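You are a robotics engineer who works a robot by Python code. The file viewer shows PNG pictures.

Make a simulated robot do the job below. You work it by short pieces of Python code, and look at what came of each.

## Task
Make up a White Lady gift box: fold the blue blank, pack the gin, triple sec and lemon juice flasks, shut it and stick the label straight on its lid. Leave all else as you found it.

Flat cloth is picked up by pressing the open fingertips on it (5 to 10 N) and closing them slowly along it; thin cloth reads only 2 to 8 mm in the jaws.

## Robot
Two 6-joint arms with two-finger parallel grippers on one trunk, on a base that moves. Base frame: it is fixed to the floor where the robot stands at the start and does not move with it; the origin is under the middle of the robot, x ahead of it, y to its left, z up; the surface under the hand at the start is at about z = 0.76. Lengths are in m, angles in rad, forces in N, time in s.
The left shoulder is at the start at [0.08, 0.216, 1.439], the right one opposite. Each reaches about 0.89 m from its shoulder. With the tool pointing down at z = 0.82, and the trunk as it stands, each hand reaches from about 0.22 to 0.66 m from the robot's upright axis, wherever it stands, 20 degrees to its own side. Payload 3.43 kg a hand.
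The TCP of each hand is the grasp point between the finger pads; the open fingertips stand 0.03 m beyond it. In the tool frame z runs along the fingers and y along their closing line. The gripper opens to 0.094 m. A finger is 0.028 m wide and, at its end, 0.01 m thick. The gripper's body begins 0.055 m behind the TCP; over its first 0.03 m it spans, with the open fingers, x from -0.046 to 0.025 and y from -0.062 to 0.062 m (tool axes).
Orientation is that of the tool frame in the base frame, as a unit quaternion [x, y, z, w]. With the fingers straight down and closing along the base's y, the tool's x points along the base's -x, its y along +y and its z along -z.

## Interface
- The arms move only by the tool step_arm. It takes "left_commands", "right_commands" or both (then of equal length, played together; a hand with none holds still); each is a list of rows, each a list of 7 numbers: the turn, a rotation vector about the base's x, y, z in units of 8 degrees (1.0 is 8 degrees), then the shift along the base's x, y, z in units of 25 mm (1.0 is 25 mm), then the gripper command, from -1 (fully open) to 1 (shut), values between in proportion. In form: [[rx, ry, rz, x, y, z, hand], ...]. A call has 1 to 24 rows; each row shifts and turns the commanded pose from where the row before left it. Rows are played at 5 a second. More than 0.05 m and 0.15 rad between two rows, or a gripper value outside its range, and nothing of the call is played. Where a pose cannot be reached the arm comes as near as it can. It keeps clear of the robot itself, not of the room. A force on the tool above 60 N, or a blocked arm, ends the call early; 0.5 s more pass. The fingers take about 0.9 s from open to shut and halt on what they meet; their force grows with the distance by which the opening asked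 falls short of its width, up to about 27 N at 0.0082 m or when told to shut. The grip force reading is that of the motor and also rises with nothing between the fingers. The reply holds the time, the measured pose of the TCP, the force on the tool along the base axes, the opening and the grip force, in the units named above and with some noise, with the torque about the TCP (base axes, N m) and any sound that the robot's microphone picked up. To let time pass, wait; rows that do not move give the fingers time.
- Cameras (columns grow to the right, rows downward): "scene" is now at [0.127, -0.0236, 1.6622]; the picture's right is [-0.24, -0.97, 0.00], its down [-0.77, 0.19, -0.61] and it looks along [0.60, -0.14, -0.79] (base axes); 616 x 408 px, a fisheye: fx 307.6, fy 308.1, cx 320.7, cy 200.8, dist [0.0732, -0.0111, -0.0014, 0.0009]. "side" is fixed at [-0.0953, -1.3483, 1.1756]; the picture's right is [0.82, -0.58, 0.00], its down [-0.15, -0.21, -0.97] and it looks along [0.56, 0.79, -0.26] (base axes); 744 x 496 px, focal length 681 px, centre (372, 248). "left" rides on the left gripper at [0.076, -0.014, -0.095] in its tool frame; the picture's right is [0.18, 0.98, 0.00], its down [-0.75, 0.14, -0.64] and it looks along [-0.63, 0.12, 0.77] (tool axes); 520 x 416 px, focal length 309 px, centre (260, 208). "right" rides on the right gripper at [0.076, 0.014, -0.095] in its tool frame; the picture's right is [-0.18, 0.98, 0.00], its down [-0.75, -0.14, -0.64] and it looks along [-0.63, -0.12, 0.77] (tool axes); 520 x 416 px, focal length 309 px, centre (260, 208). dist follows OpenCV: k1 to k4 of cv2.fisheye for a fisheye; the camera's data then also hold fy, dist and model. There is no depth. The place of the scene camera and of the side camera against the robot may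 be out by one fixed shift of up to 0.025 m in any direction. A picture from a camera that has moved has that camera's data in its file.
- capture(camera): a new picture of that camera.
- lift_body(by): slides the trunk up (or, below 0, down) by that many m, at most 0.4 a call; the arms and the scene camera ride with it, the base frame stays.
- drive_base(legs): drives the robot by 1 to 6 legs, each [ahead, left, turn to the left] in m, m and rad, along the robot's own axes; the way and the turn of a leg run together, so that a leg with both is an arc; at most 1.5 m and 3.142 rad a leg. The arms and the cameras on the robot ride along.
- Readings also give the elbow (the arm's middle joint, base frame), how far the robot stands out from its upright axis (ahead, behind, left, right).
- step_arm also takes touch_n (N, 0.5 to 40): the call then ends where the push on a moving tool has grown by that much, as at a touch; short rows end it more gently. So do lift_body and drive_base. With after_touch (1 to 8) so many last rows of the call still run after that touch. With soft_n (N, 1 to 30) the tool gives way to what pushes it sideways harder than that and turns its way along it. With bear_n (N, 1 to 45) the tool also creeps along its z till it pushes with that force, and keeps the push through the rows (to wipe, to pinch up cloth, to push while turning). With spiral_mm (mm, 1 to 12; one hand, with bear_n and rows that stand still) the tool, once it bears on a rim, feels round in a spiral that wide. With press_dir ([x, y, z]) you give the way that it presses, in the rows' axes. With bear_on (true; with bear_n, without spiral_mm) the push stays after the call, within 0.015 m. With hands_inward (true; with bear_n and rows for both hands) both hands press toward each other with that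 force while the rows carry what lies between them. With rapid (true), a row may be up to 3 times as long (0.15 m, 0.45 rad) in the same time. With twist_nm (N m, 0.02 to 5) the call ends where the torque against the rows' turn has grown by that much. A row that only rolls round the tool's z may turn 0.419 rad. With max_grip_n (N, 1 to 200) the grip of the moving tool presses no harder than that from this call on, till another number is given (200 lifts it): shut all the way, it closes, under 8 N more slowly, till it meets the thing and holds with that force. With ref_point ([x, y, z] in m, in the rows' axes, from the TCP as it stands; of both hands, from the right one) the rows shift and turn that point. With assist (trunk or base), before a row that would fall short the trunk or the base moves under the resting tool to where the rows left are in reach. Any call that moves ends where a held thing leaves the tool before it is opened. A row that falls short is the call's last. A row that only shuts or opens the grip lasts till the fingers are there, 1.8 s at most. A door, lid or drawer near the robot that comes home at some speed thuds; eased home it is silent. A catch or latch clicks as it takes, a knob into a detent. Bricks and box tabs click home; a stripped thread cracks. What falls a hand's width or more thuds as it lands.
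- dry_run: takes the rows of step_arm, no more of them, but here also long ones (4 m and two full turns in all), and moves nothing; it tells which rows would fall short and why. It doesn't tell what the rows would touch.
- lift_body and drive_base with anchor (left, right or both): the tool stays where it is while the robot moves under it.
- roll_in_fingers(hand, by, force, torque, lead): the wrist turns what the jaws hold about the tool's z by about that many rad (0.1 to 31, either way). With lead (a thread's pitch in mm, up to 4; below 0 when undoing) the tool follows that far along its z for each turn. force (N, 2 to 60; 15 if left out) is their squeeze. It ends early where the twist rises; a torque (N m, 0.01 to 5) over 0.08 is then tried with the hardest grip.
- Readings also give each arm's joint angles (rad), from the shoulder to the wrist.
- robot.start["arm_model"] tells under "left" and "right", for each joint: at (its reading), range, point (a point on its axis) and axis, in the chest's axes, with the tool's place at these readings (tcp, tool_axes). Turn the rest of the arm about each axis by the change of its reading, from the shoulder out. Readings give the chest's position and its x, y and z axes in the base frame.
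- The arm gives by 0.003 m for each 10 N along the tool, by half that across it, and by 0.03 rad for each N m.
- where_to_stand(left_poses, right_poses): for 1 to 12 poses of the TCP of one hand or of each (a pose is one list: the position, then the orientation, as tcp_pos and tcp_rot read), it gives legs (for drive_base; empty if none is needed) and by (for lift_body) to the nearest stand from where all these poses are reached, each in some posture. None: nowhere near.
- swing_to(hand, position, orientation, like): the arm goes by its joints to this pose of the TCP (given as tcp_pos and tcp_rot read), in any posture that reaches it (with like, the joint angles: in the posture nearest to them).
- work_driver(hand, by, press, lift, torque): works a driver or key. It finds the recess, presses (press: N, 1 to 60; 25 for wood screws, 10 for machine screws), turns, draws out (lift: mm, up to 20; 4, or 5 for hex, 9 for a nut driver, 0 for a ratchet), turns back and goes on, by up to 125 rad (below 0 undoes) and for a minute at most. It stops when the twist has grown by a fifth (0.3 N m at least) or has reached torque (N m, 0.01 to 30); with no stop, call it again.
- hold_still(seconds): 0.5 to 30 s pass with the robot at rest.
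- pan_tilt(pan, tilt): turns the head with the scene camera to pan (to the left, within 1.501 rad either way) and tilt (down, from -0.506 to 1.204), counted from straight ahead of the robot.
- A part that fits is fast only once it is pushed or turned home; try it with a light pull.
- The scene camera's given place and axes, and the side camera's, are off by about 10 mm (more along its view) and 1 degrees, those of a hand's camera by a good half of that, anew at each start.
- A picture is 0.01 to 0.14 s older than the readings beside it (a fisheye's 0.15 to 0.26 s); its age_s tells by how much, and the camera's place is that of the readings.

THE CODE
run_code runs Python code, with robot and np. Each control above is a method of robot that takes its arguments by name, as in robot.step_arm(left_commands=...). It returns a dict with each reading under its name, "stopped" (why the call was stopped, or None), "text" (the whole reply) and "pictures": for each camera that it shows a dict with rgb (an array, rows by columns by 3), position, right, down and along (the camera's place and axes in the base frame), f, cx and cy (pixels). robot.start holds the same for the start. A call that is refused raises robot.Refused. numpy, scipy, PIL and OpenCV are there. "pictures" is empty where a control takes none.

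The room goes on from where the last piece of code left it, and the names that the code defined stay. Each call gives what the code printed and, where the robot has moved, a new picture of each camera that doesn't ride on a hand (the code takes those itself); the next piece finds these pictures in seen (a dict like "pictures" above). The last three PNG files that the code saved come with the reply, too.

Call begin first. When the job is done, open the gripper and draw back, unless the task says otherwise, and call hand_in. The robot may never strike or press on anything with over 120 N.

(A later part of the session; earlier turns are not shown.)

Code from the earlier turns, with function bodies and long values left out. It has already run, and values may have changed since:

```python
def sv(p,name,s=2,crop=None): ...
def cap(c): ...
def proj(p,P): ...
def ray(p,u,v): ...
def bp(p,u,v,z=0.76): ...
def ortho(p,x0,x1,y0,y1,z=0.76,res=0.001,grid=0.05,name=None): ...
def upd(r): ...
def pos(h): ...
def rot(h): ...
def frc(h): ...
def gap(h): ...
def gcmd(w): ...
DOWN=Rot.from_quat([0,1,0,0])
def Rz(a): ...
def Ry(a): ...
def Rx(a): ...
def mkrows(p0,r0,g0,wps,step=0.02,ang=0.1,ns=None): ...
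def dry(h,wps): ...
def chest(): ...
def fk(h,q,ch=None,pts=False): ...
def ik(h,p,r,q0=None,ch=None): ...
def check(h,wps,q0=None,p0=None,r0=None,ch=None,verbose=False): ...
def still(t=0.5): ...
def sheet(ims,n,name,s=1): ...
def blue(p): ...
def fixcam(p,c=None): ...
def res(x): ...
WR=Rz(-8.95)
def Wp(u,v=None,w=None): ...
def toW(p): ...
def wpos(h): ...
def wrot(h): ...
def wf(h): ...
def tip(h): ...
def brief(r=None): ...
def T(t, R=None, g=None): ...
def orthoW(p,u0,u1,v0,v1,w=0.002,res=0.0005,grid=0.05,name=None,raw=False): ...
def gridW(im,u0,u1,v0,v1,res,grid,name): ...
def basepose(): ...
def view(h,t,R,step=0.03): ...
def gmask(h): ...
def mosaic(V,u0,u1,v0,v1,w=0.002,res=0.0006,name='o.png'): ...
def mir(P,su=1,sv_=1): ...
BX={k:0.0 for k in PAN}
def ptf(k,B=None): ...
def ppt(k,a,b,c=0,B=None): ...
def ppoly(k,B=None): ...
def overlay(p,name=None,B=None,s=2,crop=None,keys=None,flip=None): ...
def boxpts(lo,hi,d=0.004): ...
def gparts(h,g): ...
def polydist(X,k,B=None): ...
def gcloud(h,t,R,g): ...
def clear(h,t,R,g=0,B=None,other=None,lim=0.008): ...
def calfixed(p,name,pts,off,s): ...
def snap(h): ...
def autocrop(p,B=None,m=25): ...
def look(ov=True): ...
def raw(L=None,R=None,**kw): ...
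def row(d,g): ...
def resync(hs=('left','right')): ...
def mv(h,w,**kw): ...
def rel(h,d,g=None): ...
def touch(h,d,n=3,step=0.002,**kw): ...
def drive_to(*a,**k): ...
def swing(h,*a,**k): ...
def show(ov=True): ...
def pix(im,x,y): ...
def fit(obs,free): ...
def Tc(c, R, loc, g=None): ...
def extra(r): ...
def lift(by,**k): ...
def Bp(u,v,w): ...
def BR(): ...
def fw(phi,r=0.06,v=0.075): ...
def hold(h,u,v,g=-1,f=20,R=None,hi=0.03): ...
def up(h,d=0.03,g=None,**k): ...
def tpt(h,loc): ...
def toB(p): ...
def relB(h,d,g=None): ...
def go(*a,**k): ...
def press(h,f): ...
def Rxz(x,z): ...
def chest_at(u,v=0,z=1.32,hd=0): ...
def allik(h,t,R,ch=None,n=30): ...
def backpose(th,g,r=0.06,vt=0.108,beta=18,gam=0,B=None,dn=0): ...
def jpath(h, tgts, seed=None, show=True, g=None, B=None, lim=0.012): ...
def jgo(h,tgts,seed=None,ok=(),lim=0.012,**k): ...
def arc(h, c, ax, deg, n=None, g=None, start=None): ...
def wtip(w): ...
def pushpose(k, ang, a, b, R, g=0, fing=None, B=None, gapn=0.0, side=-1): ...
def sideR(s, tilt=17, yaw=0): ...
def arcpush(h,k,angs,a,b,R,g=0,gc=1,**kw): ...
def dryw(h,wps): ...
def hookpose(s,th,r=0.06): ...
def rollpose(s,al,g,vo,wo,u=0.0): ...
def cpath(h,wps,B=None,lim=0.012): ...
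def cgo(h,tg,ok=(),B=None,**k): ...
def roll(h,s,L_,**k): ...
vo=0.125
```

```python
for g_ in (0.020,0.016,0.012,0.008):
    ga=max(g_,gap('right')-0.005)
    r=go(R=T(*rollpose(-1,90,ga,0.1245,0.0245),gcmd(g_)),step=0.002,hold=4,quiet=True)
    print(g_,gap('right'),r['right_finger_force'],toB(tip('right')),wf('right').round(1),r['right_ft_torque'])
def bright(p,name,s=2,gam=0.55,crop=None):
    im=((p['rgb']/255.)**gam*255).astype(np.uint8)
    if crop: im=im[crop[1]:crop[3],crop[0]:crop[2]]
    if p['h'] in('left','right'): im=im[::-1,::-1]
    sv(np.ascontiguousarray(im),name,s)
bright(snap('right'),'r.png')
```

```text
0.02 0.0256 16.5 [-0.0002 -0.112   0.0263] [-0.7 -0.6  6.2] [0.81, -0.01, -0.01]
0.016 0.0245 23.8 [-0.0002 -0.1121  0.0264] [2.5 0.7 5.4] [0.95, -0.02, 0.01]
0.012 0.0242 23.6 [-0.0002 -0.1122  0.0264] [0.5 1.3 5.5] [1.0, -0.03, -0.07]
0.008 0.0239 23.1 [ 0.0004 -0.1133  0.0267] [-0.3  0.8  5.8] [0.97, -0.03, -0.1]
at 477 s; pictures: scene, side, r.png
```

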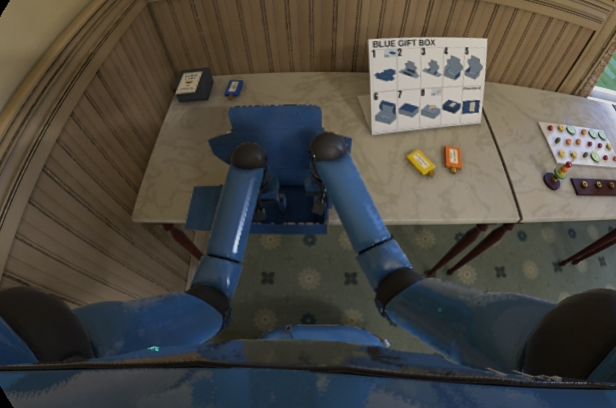

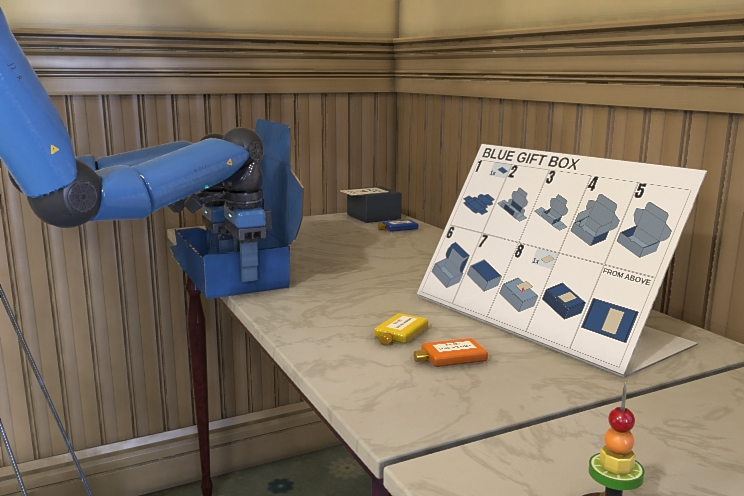

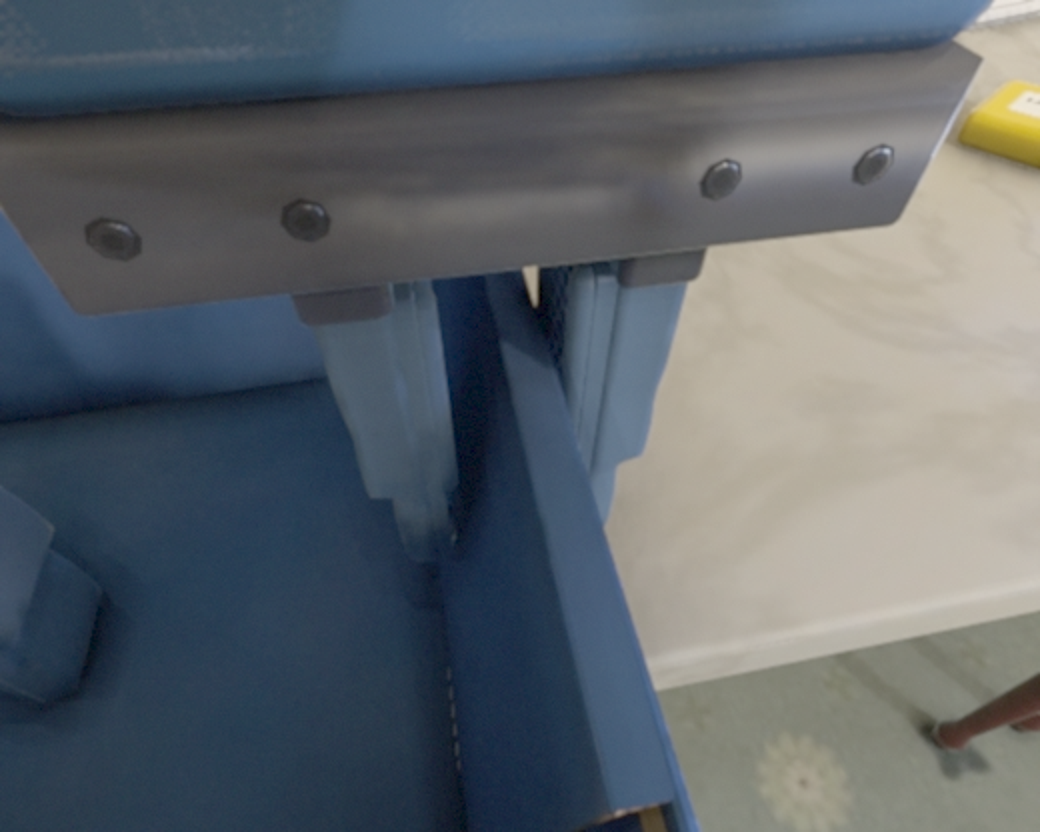

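```python
pr=snap('right')
def onplane(p,x,y,ax,val,s=2,flip=True):
    u,v=(520-x/s,416-y/s) if flip else (x/s,y/s)
    c=toB(toW(p['position'])); d=BR().inv().apply(WR.inv().apply(ray(p,u,v))); return c+d*(val-c[ax])/d[ax]
for nm,(x,y) in dict(spine_in=(611,812),spine_out=(672,803),inner_edge=(572,831),side=(690,828)).items(): print(nm,onplane(pr,x,y,0,-0.074))
for x,y in((450,675),(458,765),(441,570),(465,828)): print('foot',onplane(pr,x,y,2,0.003))
for x,y in((490,300),(550,560),(611,812)): print('spine inner edge',onplane(pr,x,y,2,0.08))
for x,y in((522,275),(608,540),(672,803)): print('spine outer edge',onplane(pr,x,y,2,0.08))
bright(pr,'r.png',6,0.5,crop=(150,0,330,150))
```

```text
spine_in [-0.074  -0.1121  0.0938]
spine_out [-0.074  -0.118   0.0902]
inner_edge [-0.074  -0.1091  0.0862]
side [-0.074  -0.1261  0.057 ]
foot [-0.0315 -0.0933  0.003 ]
foot [-0.0505 -0.0928  0.003 ]
foot [-0.0045 -0.094   0.003 ]
foot [-0.0621 -0.0929  0.003 ]
spine inner edge [ 0.0084 -0.114   0.08  ]
spine inner edge [-0.0444 -0.1137  0.08  ]
spine inner edge [-0.0726 -0.1138  0.08  ]
spine outer edge [ 0.0143 -0.1211  0.08  ]
spine outer edge [-0.0431 -0.1218  0.08  ]
spine outer edge [-0.073 -0.12   0.08 ]
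at 477 s; pictures: r.png
```

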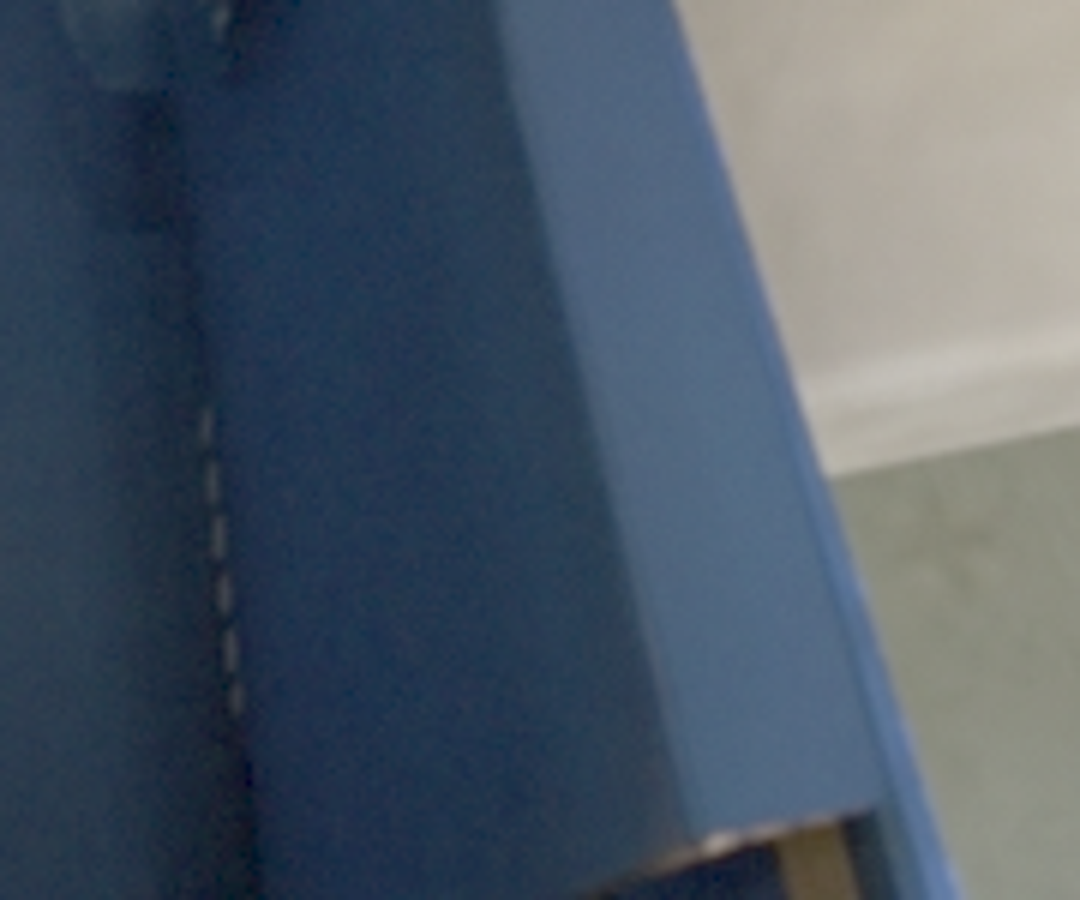

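```python
roll('right',-1,[(90,.029,.1255,.026),(89,.033,.1255,.02),(88,.036,.125,.013),(88,.036,.1245,.008)])
for g_ in (0.031,0.026,0.021,0.016,0.011,0.005):
    ga=max(g_,gap('right')-0.005,0.011)
    r=go(R=T(*rollpose(-1,88,ga,0.1245,0.008),gcmd(g_)),step=0.002,hold=4,quiet=True)
    print(g_,gap('right'),r['right_finger_force'],toB(tip('right')),wf('right').round(1),r['right_ft_torque'])
bright(snap('right'),'r.png')
```

```text
L tip [-0.1142  0.0509  0.0031] z [ 0.  0. -1.] y [-0.  1.  0.] F [-3.   1.8 17. ] gap 0.0877 gf 0.1
R tip [-0.1081 -0.1054  0.0101] z [ 0.    0.03 -1.  ] y [-0.    1.    0.03] F [ 0.7 -3.6  1.4] gap 0.0336 gf 3.0
0.031 0.0313 2.2 [-0.0003 -0.1101  0.008 ] [0.6 0.1 1.4] [0.03, -0.02, -0.02]
0.026 0.0279 7.2 [ 0.0004 -0.1105  0.0103] [0.1 0.6 4.1] [0.32, -0.01, 0.0]
0.021 0.0241 10.0 [ 0.0001 -0.1128  0.0095] [ 0.5 -0.4  4.2] [0.48, 0.02, 0.04]
0.016 0.0202 13.4 [-0.     -0.1138  0.0098] [-1.3  1.2  3. ] [0.42, -0.25, -0.04]
0.011 0.0182 22.0 [ 0.0004 -0.1154  0.011 ] [-0.7  1.5  3.1] [0.48, 0.0, 0.04]
0.005 0.0176 20.7 [-0.     -0.1169  0.0097] [0.3 2.3 3.1] [0.33, -0.02, 0.03]
at 488 s; pictures: scene, side, r.png
```

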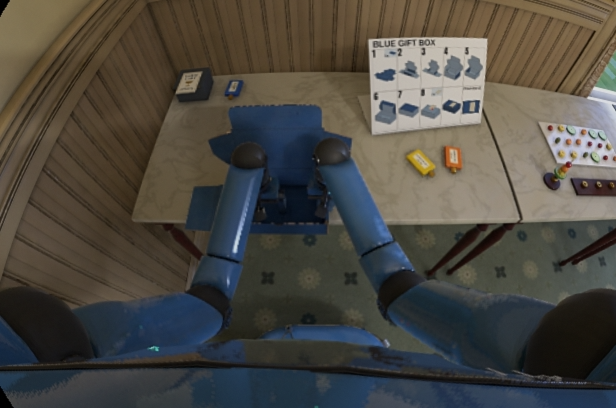

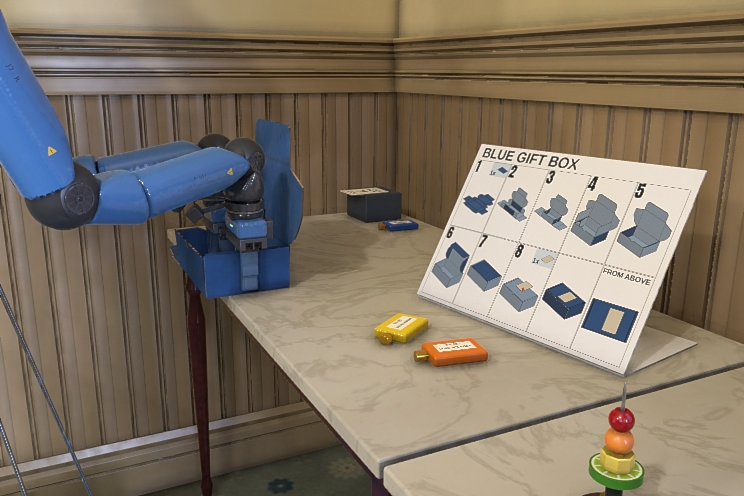

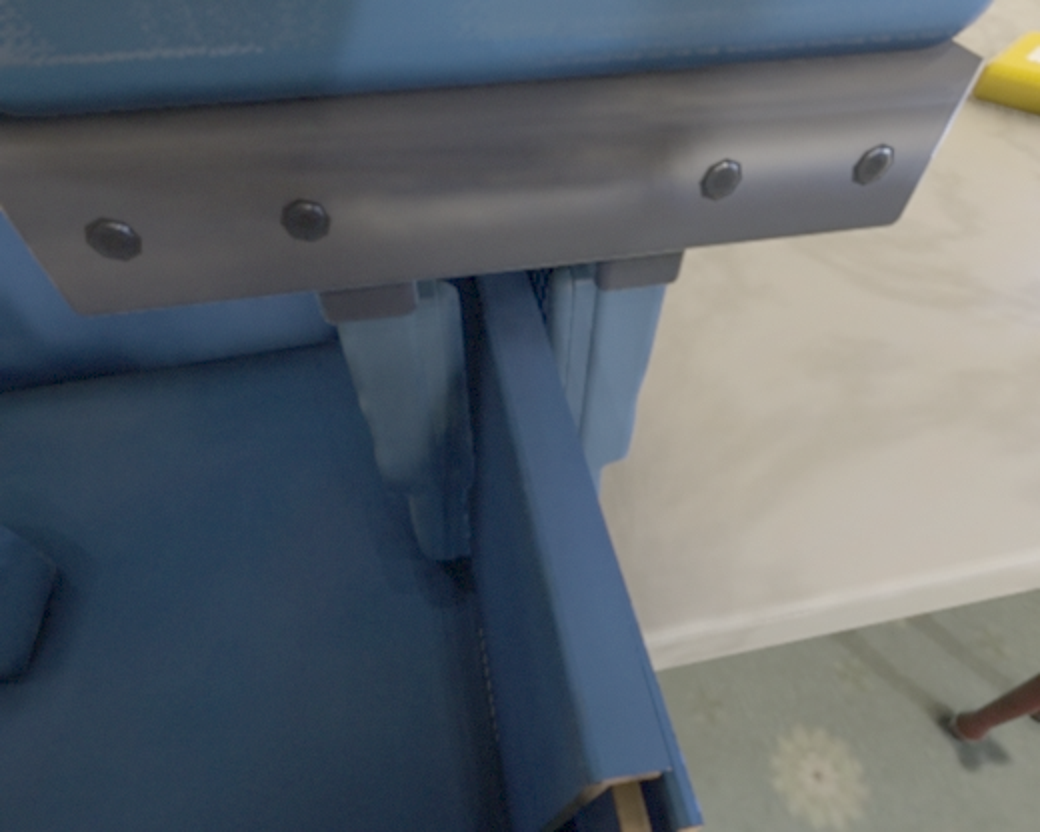

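```python
for al,w_ in ((85,0.011),(82,0.012),(86,0.012),(90,0.012),(84,0.012)):
    r=go(R=T(*rollpose(-1,al,max(gap('right')-0.002,0.012),0.125,w_),1),step=0.002,ang=0.02,hold=3,quiet=True)
    print(al,gap('right'),r['right_finger_force'],toB(tip('right')),wf('right').round(1),r['right_ft_torque'])
    if gap('right')<0.0135: break
bright(snap('right'),'r.png')
```

```text
85 0.0157 26.5 [-0.0008 -0.1158  0.0093] [ 0.3  5.2 -1.4] [-0.45, 0.5, -0.05]
82 0.0163 27.2 [-0.0004 -0.1187  0.0108] [ 0.1 13.  -3.4] [-1.48, 0.45, -0.07]
86 0.015 27.2 [-0.0003 -0.1204  0.0107] [ 2.   2.3 -4. ] [-0.39, 0.16, 0.0]
90 0.0133 27.2 [ 0.0009 -0.1206  0.0122] [-0.9 -5.8 -1.1] [0.14, -0.01, 0.0]
at 493 s; pictures: scene, side, r.png
```

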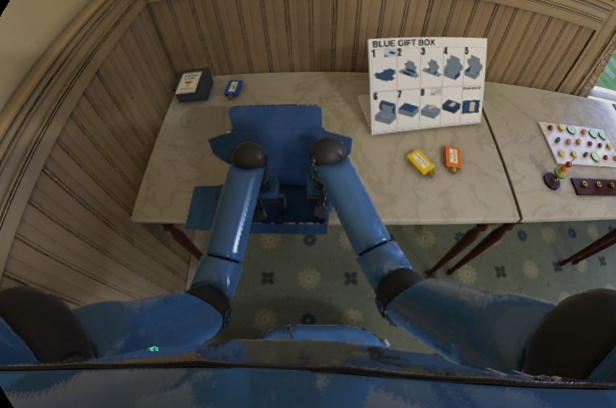

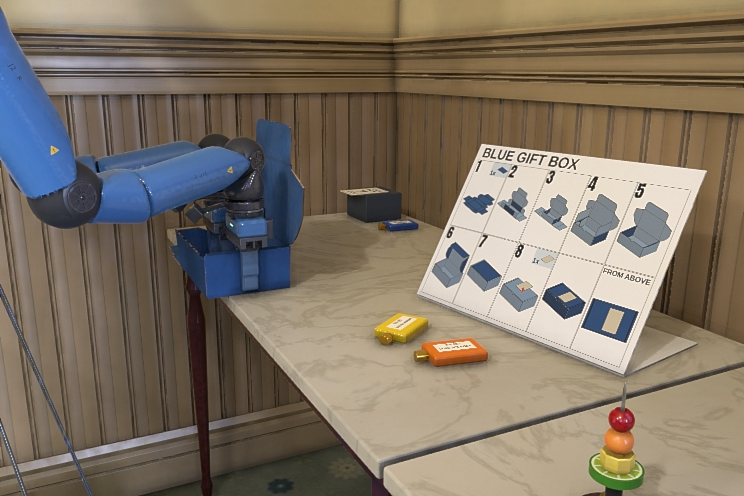

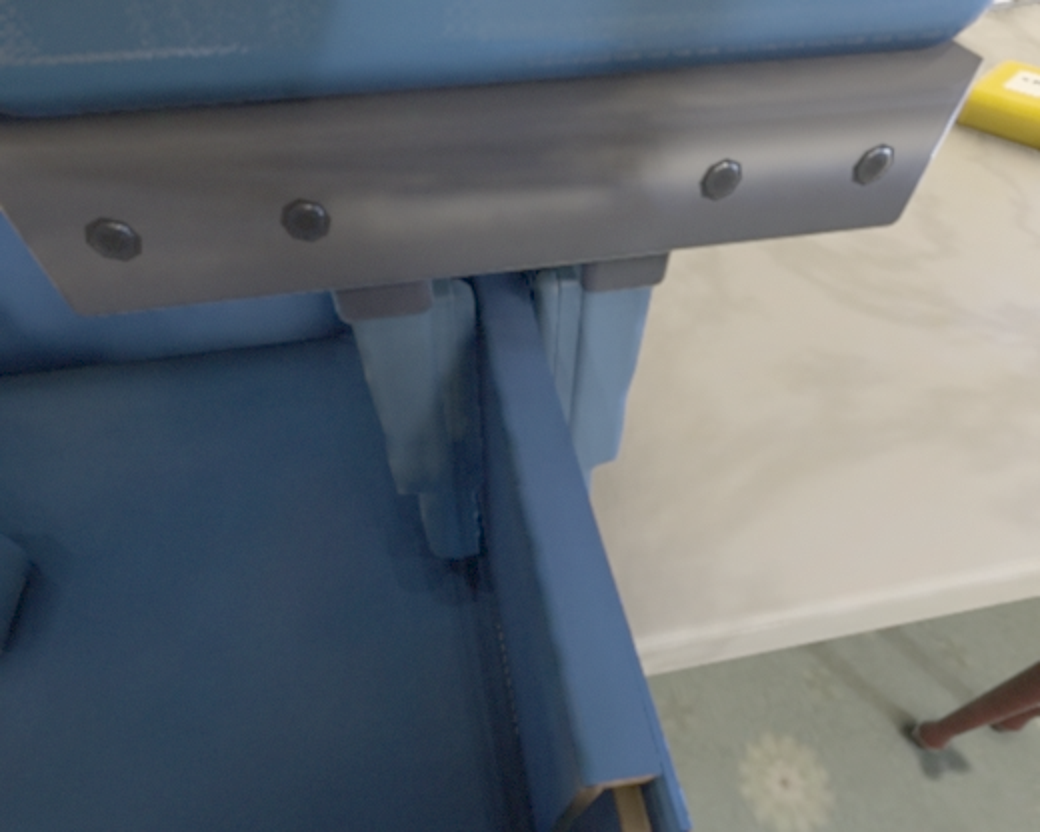

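```python
for al,w_,vo in ((92,0.011,.127),(88,0.011,.127),(92,0.010,.127),(88,0.010,.127),(90,0.010,.127)):
    r=go(R=T(*rollpose(-1,al,0.0125,vo,w_),1),step=0.002,ang=0.02,hold=3,quiet=True)
    print(al,gap('right'),r['right_finger_force'],toB(tip('right')),wf('right').round(1),r['right_ft_torque'])
print([k for k in r if not k.startswith(('left_','right_'))])
bright(snap('right'),'r.png')
```

```text
92 0.0131 26.7 [ 0.0018 -0.1206  0.0108] [ 1.  -3.7  1.1] [0.69, 0.44, 0.03]
88 0.0131 27.0 [ 0.0017 -0.12    0.0109] [-0.2  3.9 -1.3] [-0.86, -0.59, 0.02]
92 0.0131 27.5 [ 0.0001 -0.121   0.0109] [ 1.9 -3.   0.5] [0.78, -0.17, -0.1]
88 0.0131 26.8 [-0.0001 -0.1203  0.0109] [1.6 4.8 0.6] [-0.8, 0.8, -0.02]
90 0.013 27.1 [-0.     -0.1207  0.0109] [2.3 1.1 1.2] [0.08, 0.32, -0.05]
['stopped', 'text', 'clock', "right joints allow a turn about the tool's z of", 'trunk travel left (down, up)', 'robot x, y, heading', 'stands out', 'chest position', 'chest axes', 'head pan, tilt', 'stops so far', 'pictures', 'bad']
at 500 s; pictures: scene, side, r.png
```

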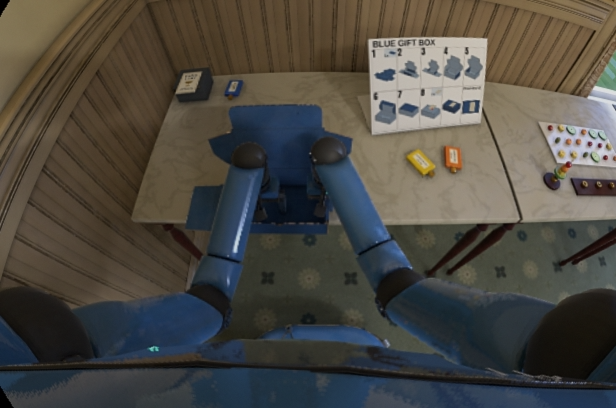

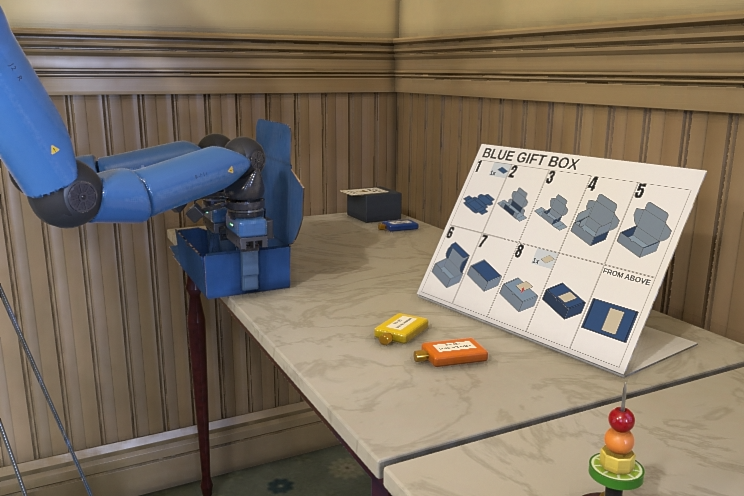

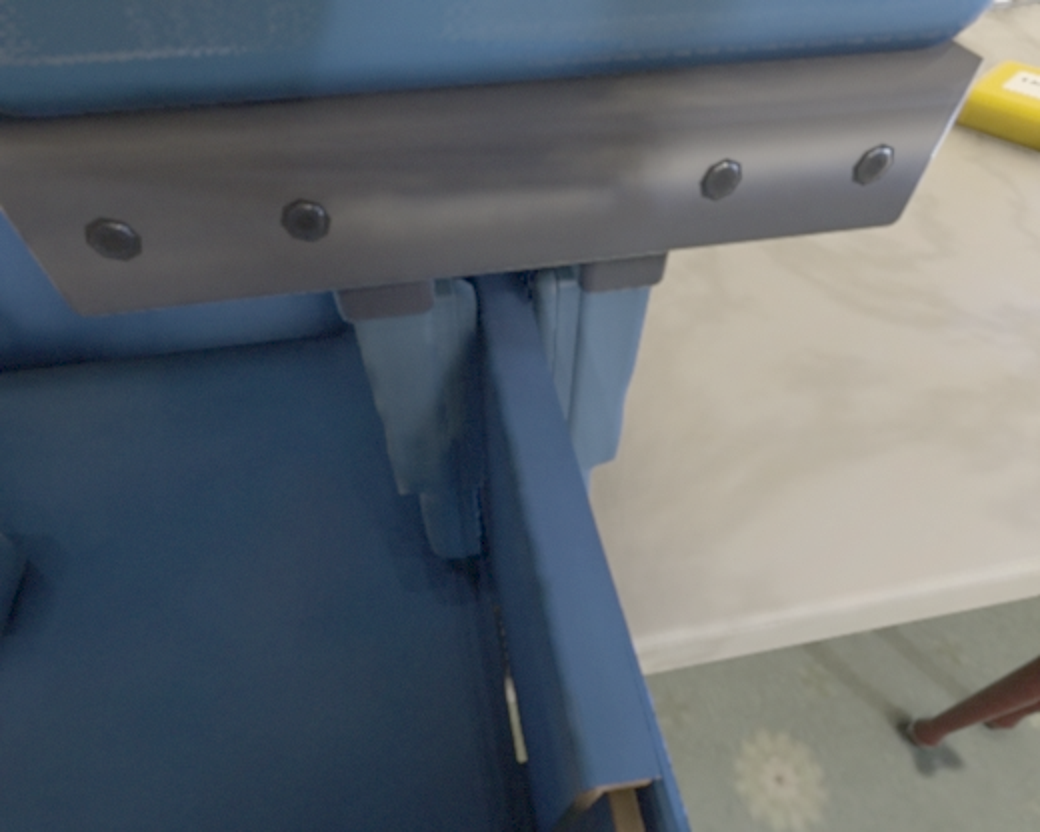

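```python
for g_ in (0.008,0.012,0.016,0.024,0.036):
    r=go(R=(None,None,gcmd(g_)),hold=4,quiet=True); print(g_,gap('right'),r['right_finger_force'],wf('right').round(1))
bright(snap('right'),'r.png')
```

```text
0.008 0.0132 16.2 [0.  1.6 0.9]
0.012 0.0138 4.5 [1.1 1.6 1. ]
0.016 0.0155 0.5 [0.6 0.2 0.1]
0.024 0.0236 0.1 [ 0.6 -0.3 -0.2]
0.036 0.0353 0.0 [-0.8 -0.1 -1.2]
at 507 s; pictures: scene, side, r.png
```

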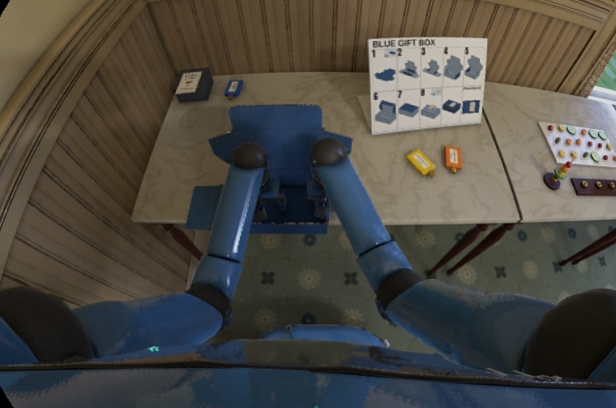

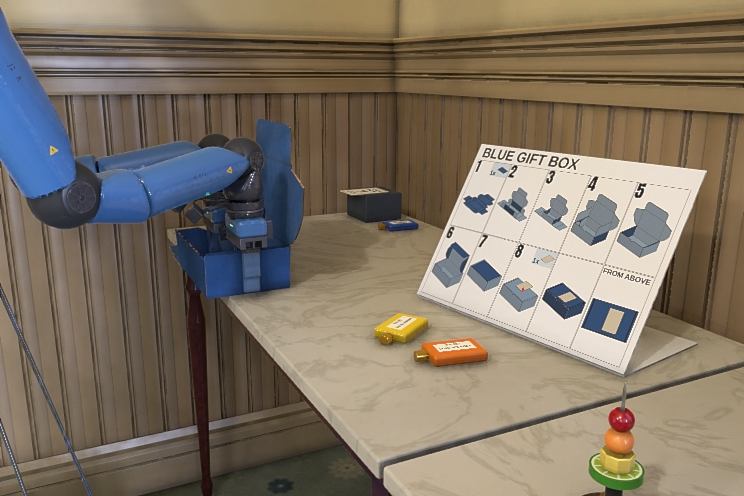

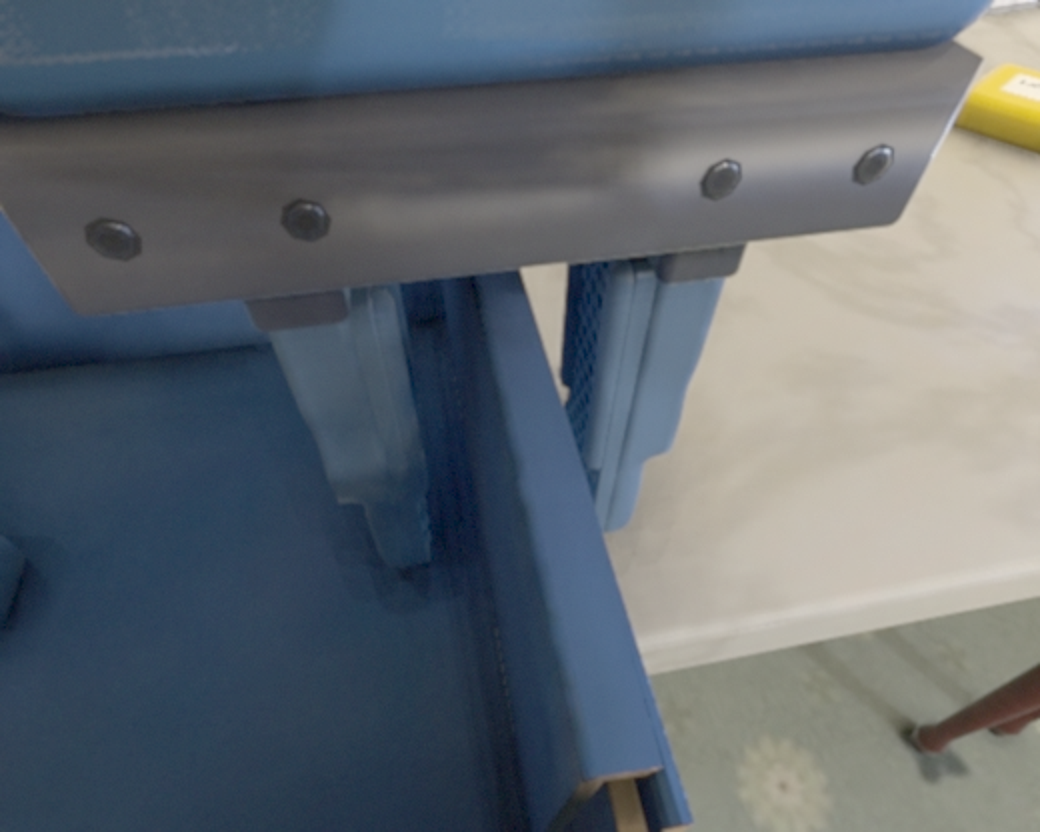

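```python
BX.update(sR=90,spR=90,inR=90)
go(R=rel('right',[0,0,0.085]),step=0.012,quiet=True)
go(R=(None,None,1),hold=4,quiet=True); bright(snap('right'),'r0.png')
go(R=T(Bp(0,-0.109,0.09),BR()*DOWN,1),step=0.005,hold=2,quiet=True)
for i in range(9):
    r=go(R=rel('right',[0,0,-0.002]),hold=3,quiet=True); print(toB(tip('right')),wf('right').round(1))
    if wf('right')[2]>16: break
go(R=rel('right',[0,0,0.02]),step=0.005,quiet=True); bright(snap('right'),'r.png')
```

```text
[ 0.0016 -0.109   0.0867] [ 0.5 -0.7 -0.2]
[ 0.0016 -0.1078  0.0849] [ 0.  -0.3  0.2]
[ 0.0007 -0.1088  0.084 ] [-0.4  0.5  0. ]
[ 0.0013 -0.1089  0.0807] [-0.2 -0.  -0.8]
[ 0.0013 -0.1088  0.0802] [-0.1 -1.2  2.9]
[-0.0002 -0.1073  0.08  ] [ 0.6 -2.   5.8]
[-0.0003 -0.1072  0.0797] [-2.  -2.2  9.6]
[-0.0002 -0.107   0.0795] [-1.1 -2.5 13.6]
[-0.0002 -0.1082  0.0791] [-3.7 -1.  18.6]
at 521 s; pictures: scene, side, r0.png, r.png
```

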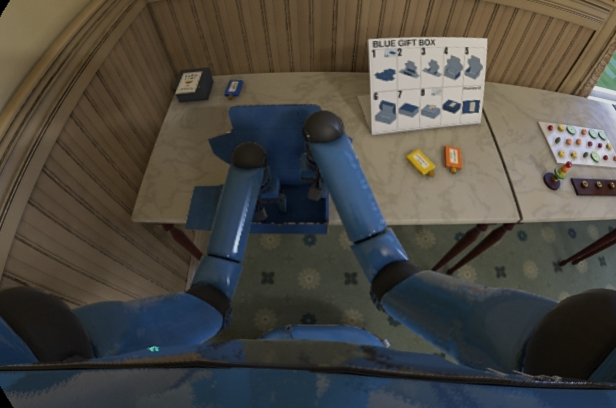

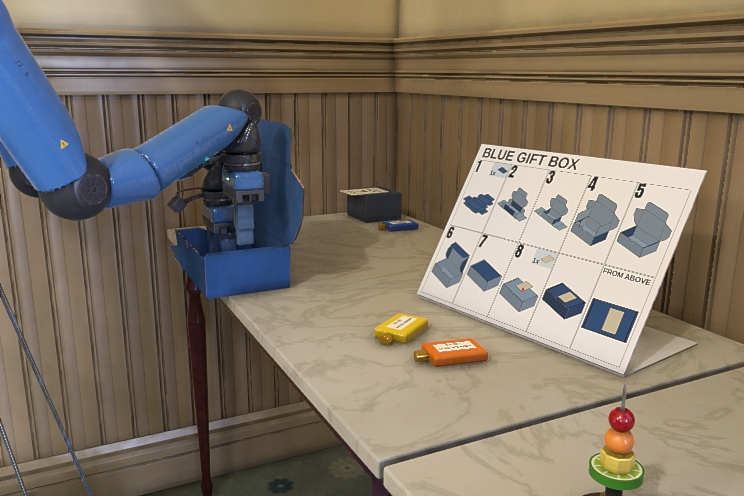

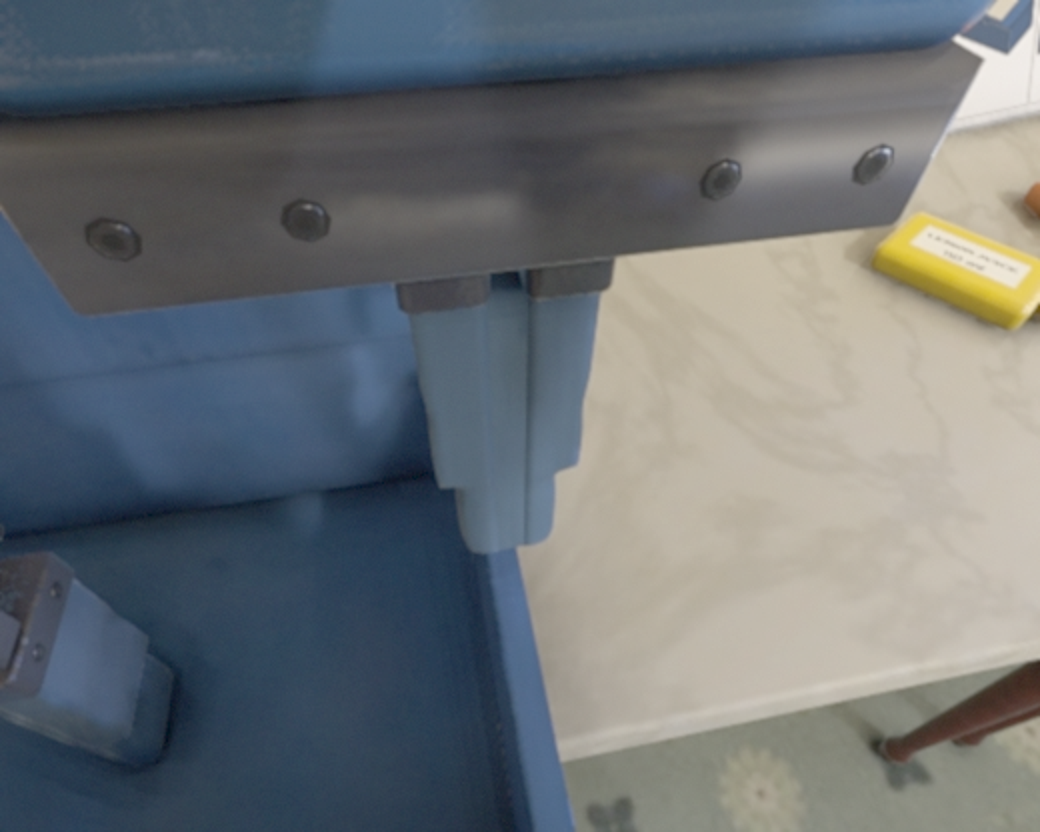

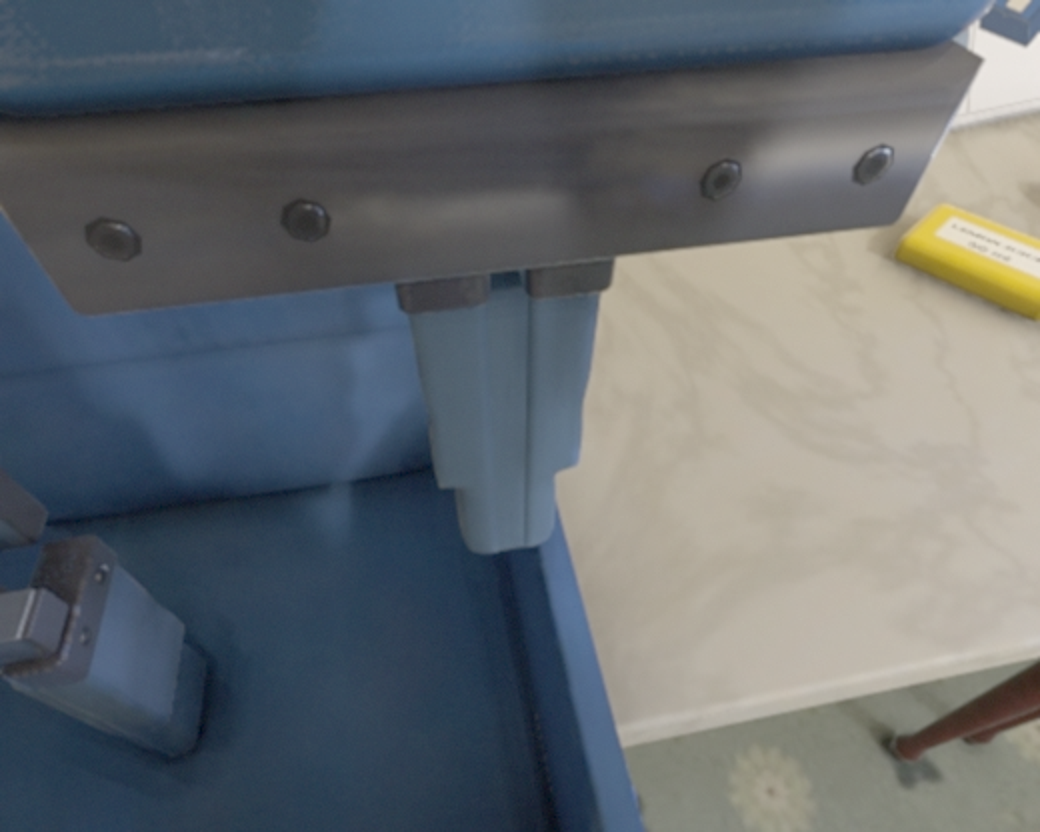

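```python
cgo('right',[(Bp(-0.03,-0.24,0.11),Ry(-12)*DOWN,-1)])
up('left',0.02)
cgo('left',[(Bp(-0.005,0.0,0.02),DOWN,-1),(Bp(-0.005,-0.02,0.012),Rz(-80)*DOWN,gcmd(0.094))],ang=0.13)
still(); pl=snap('left'); bright(pl,'l.png',2.5); overlay(pl,'l2.png',s=2.5);
```

```text
cpath right {}
cpath left {'f+-base': 11, 'f--base': 11, 'f--front': 10}
at 527 s; pictures: scene, side, l.png, l2.png
```

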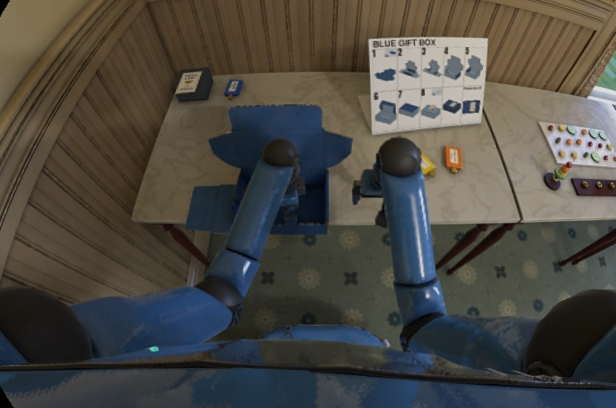

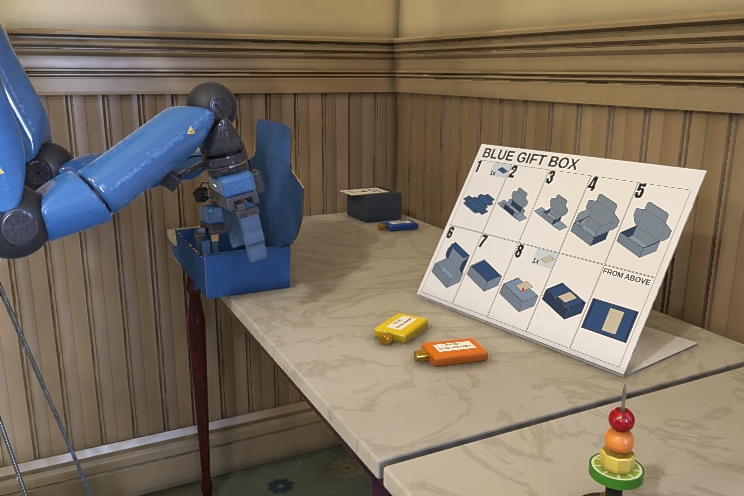

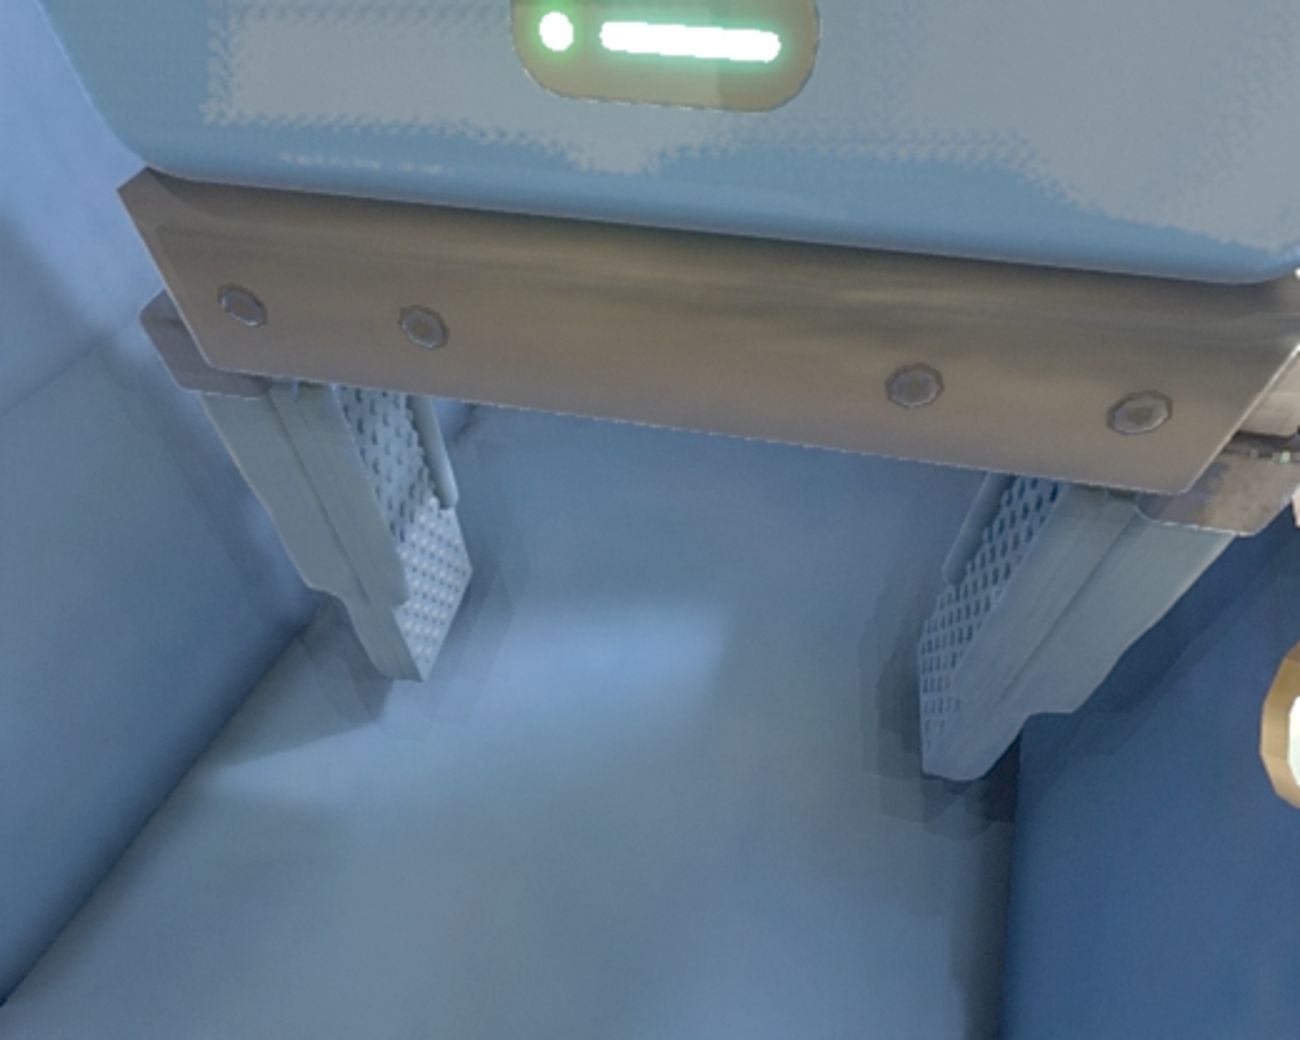

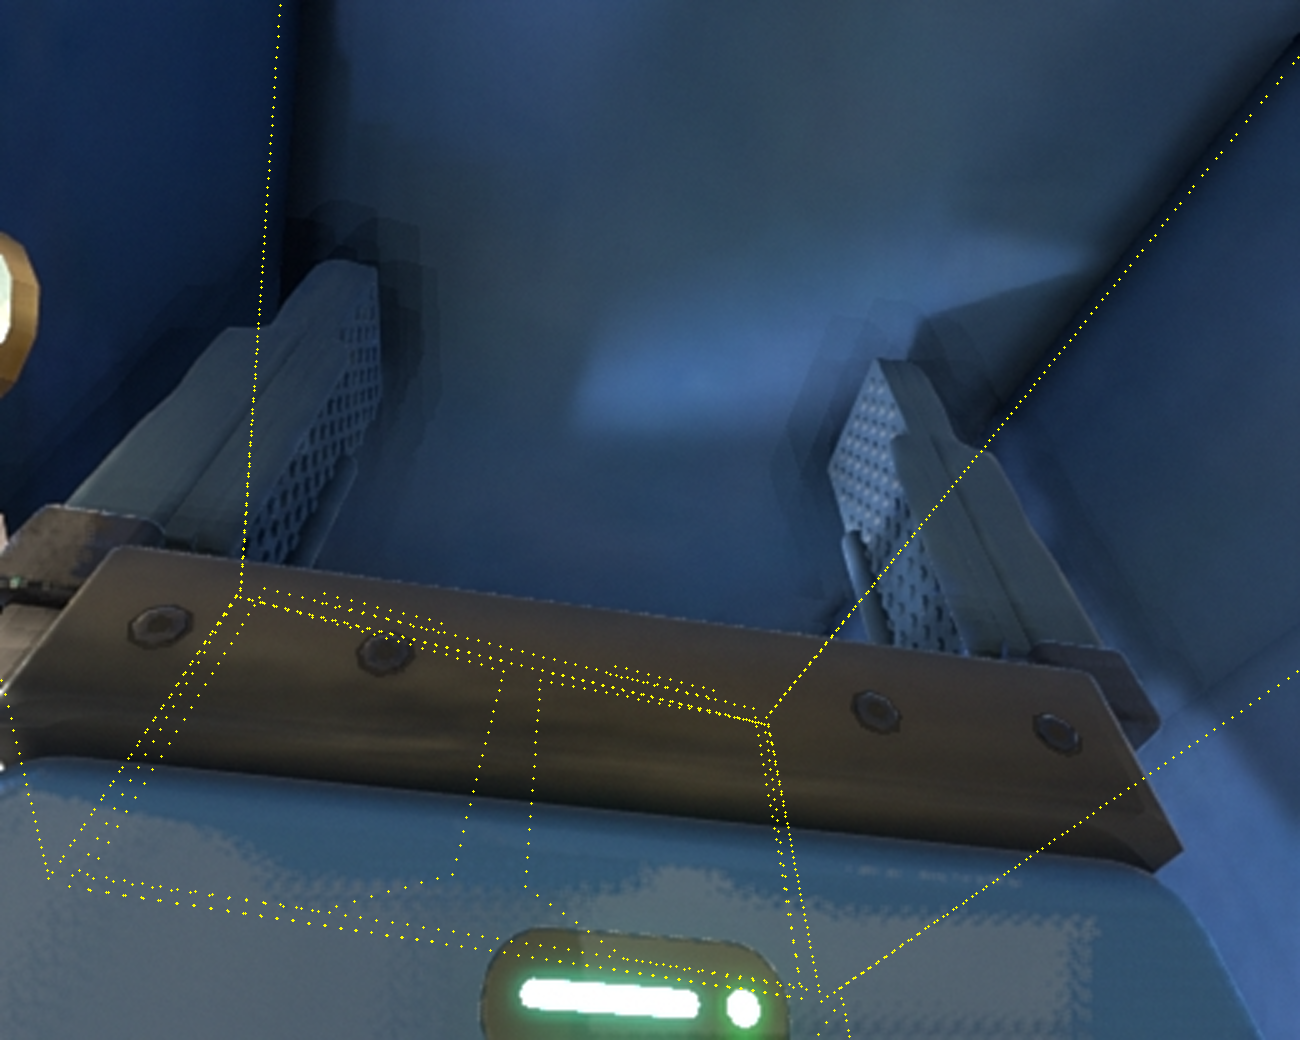

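```python
cgo('left',[(Bp(0.0,-0.08,0.012),Rz(-88)*DOWN,gcmd(0.094))],step=0.01)
still(); pl=snap('left'); bright(pl,'l.png',5,0.6,crop=(130,90,390,260)); overlay(pl,'l2.png',s=2.5);
```

```text
cpath left {'f+-base': 11, 'f--base': 11, 'f--front': 12}
at 529 s; pictures: scene, side, l.png, l2.png
```

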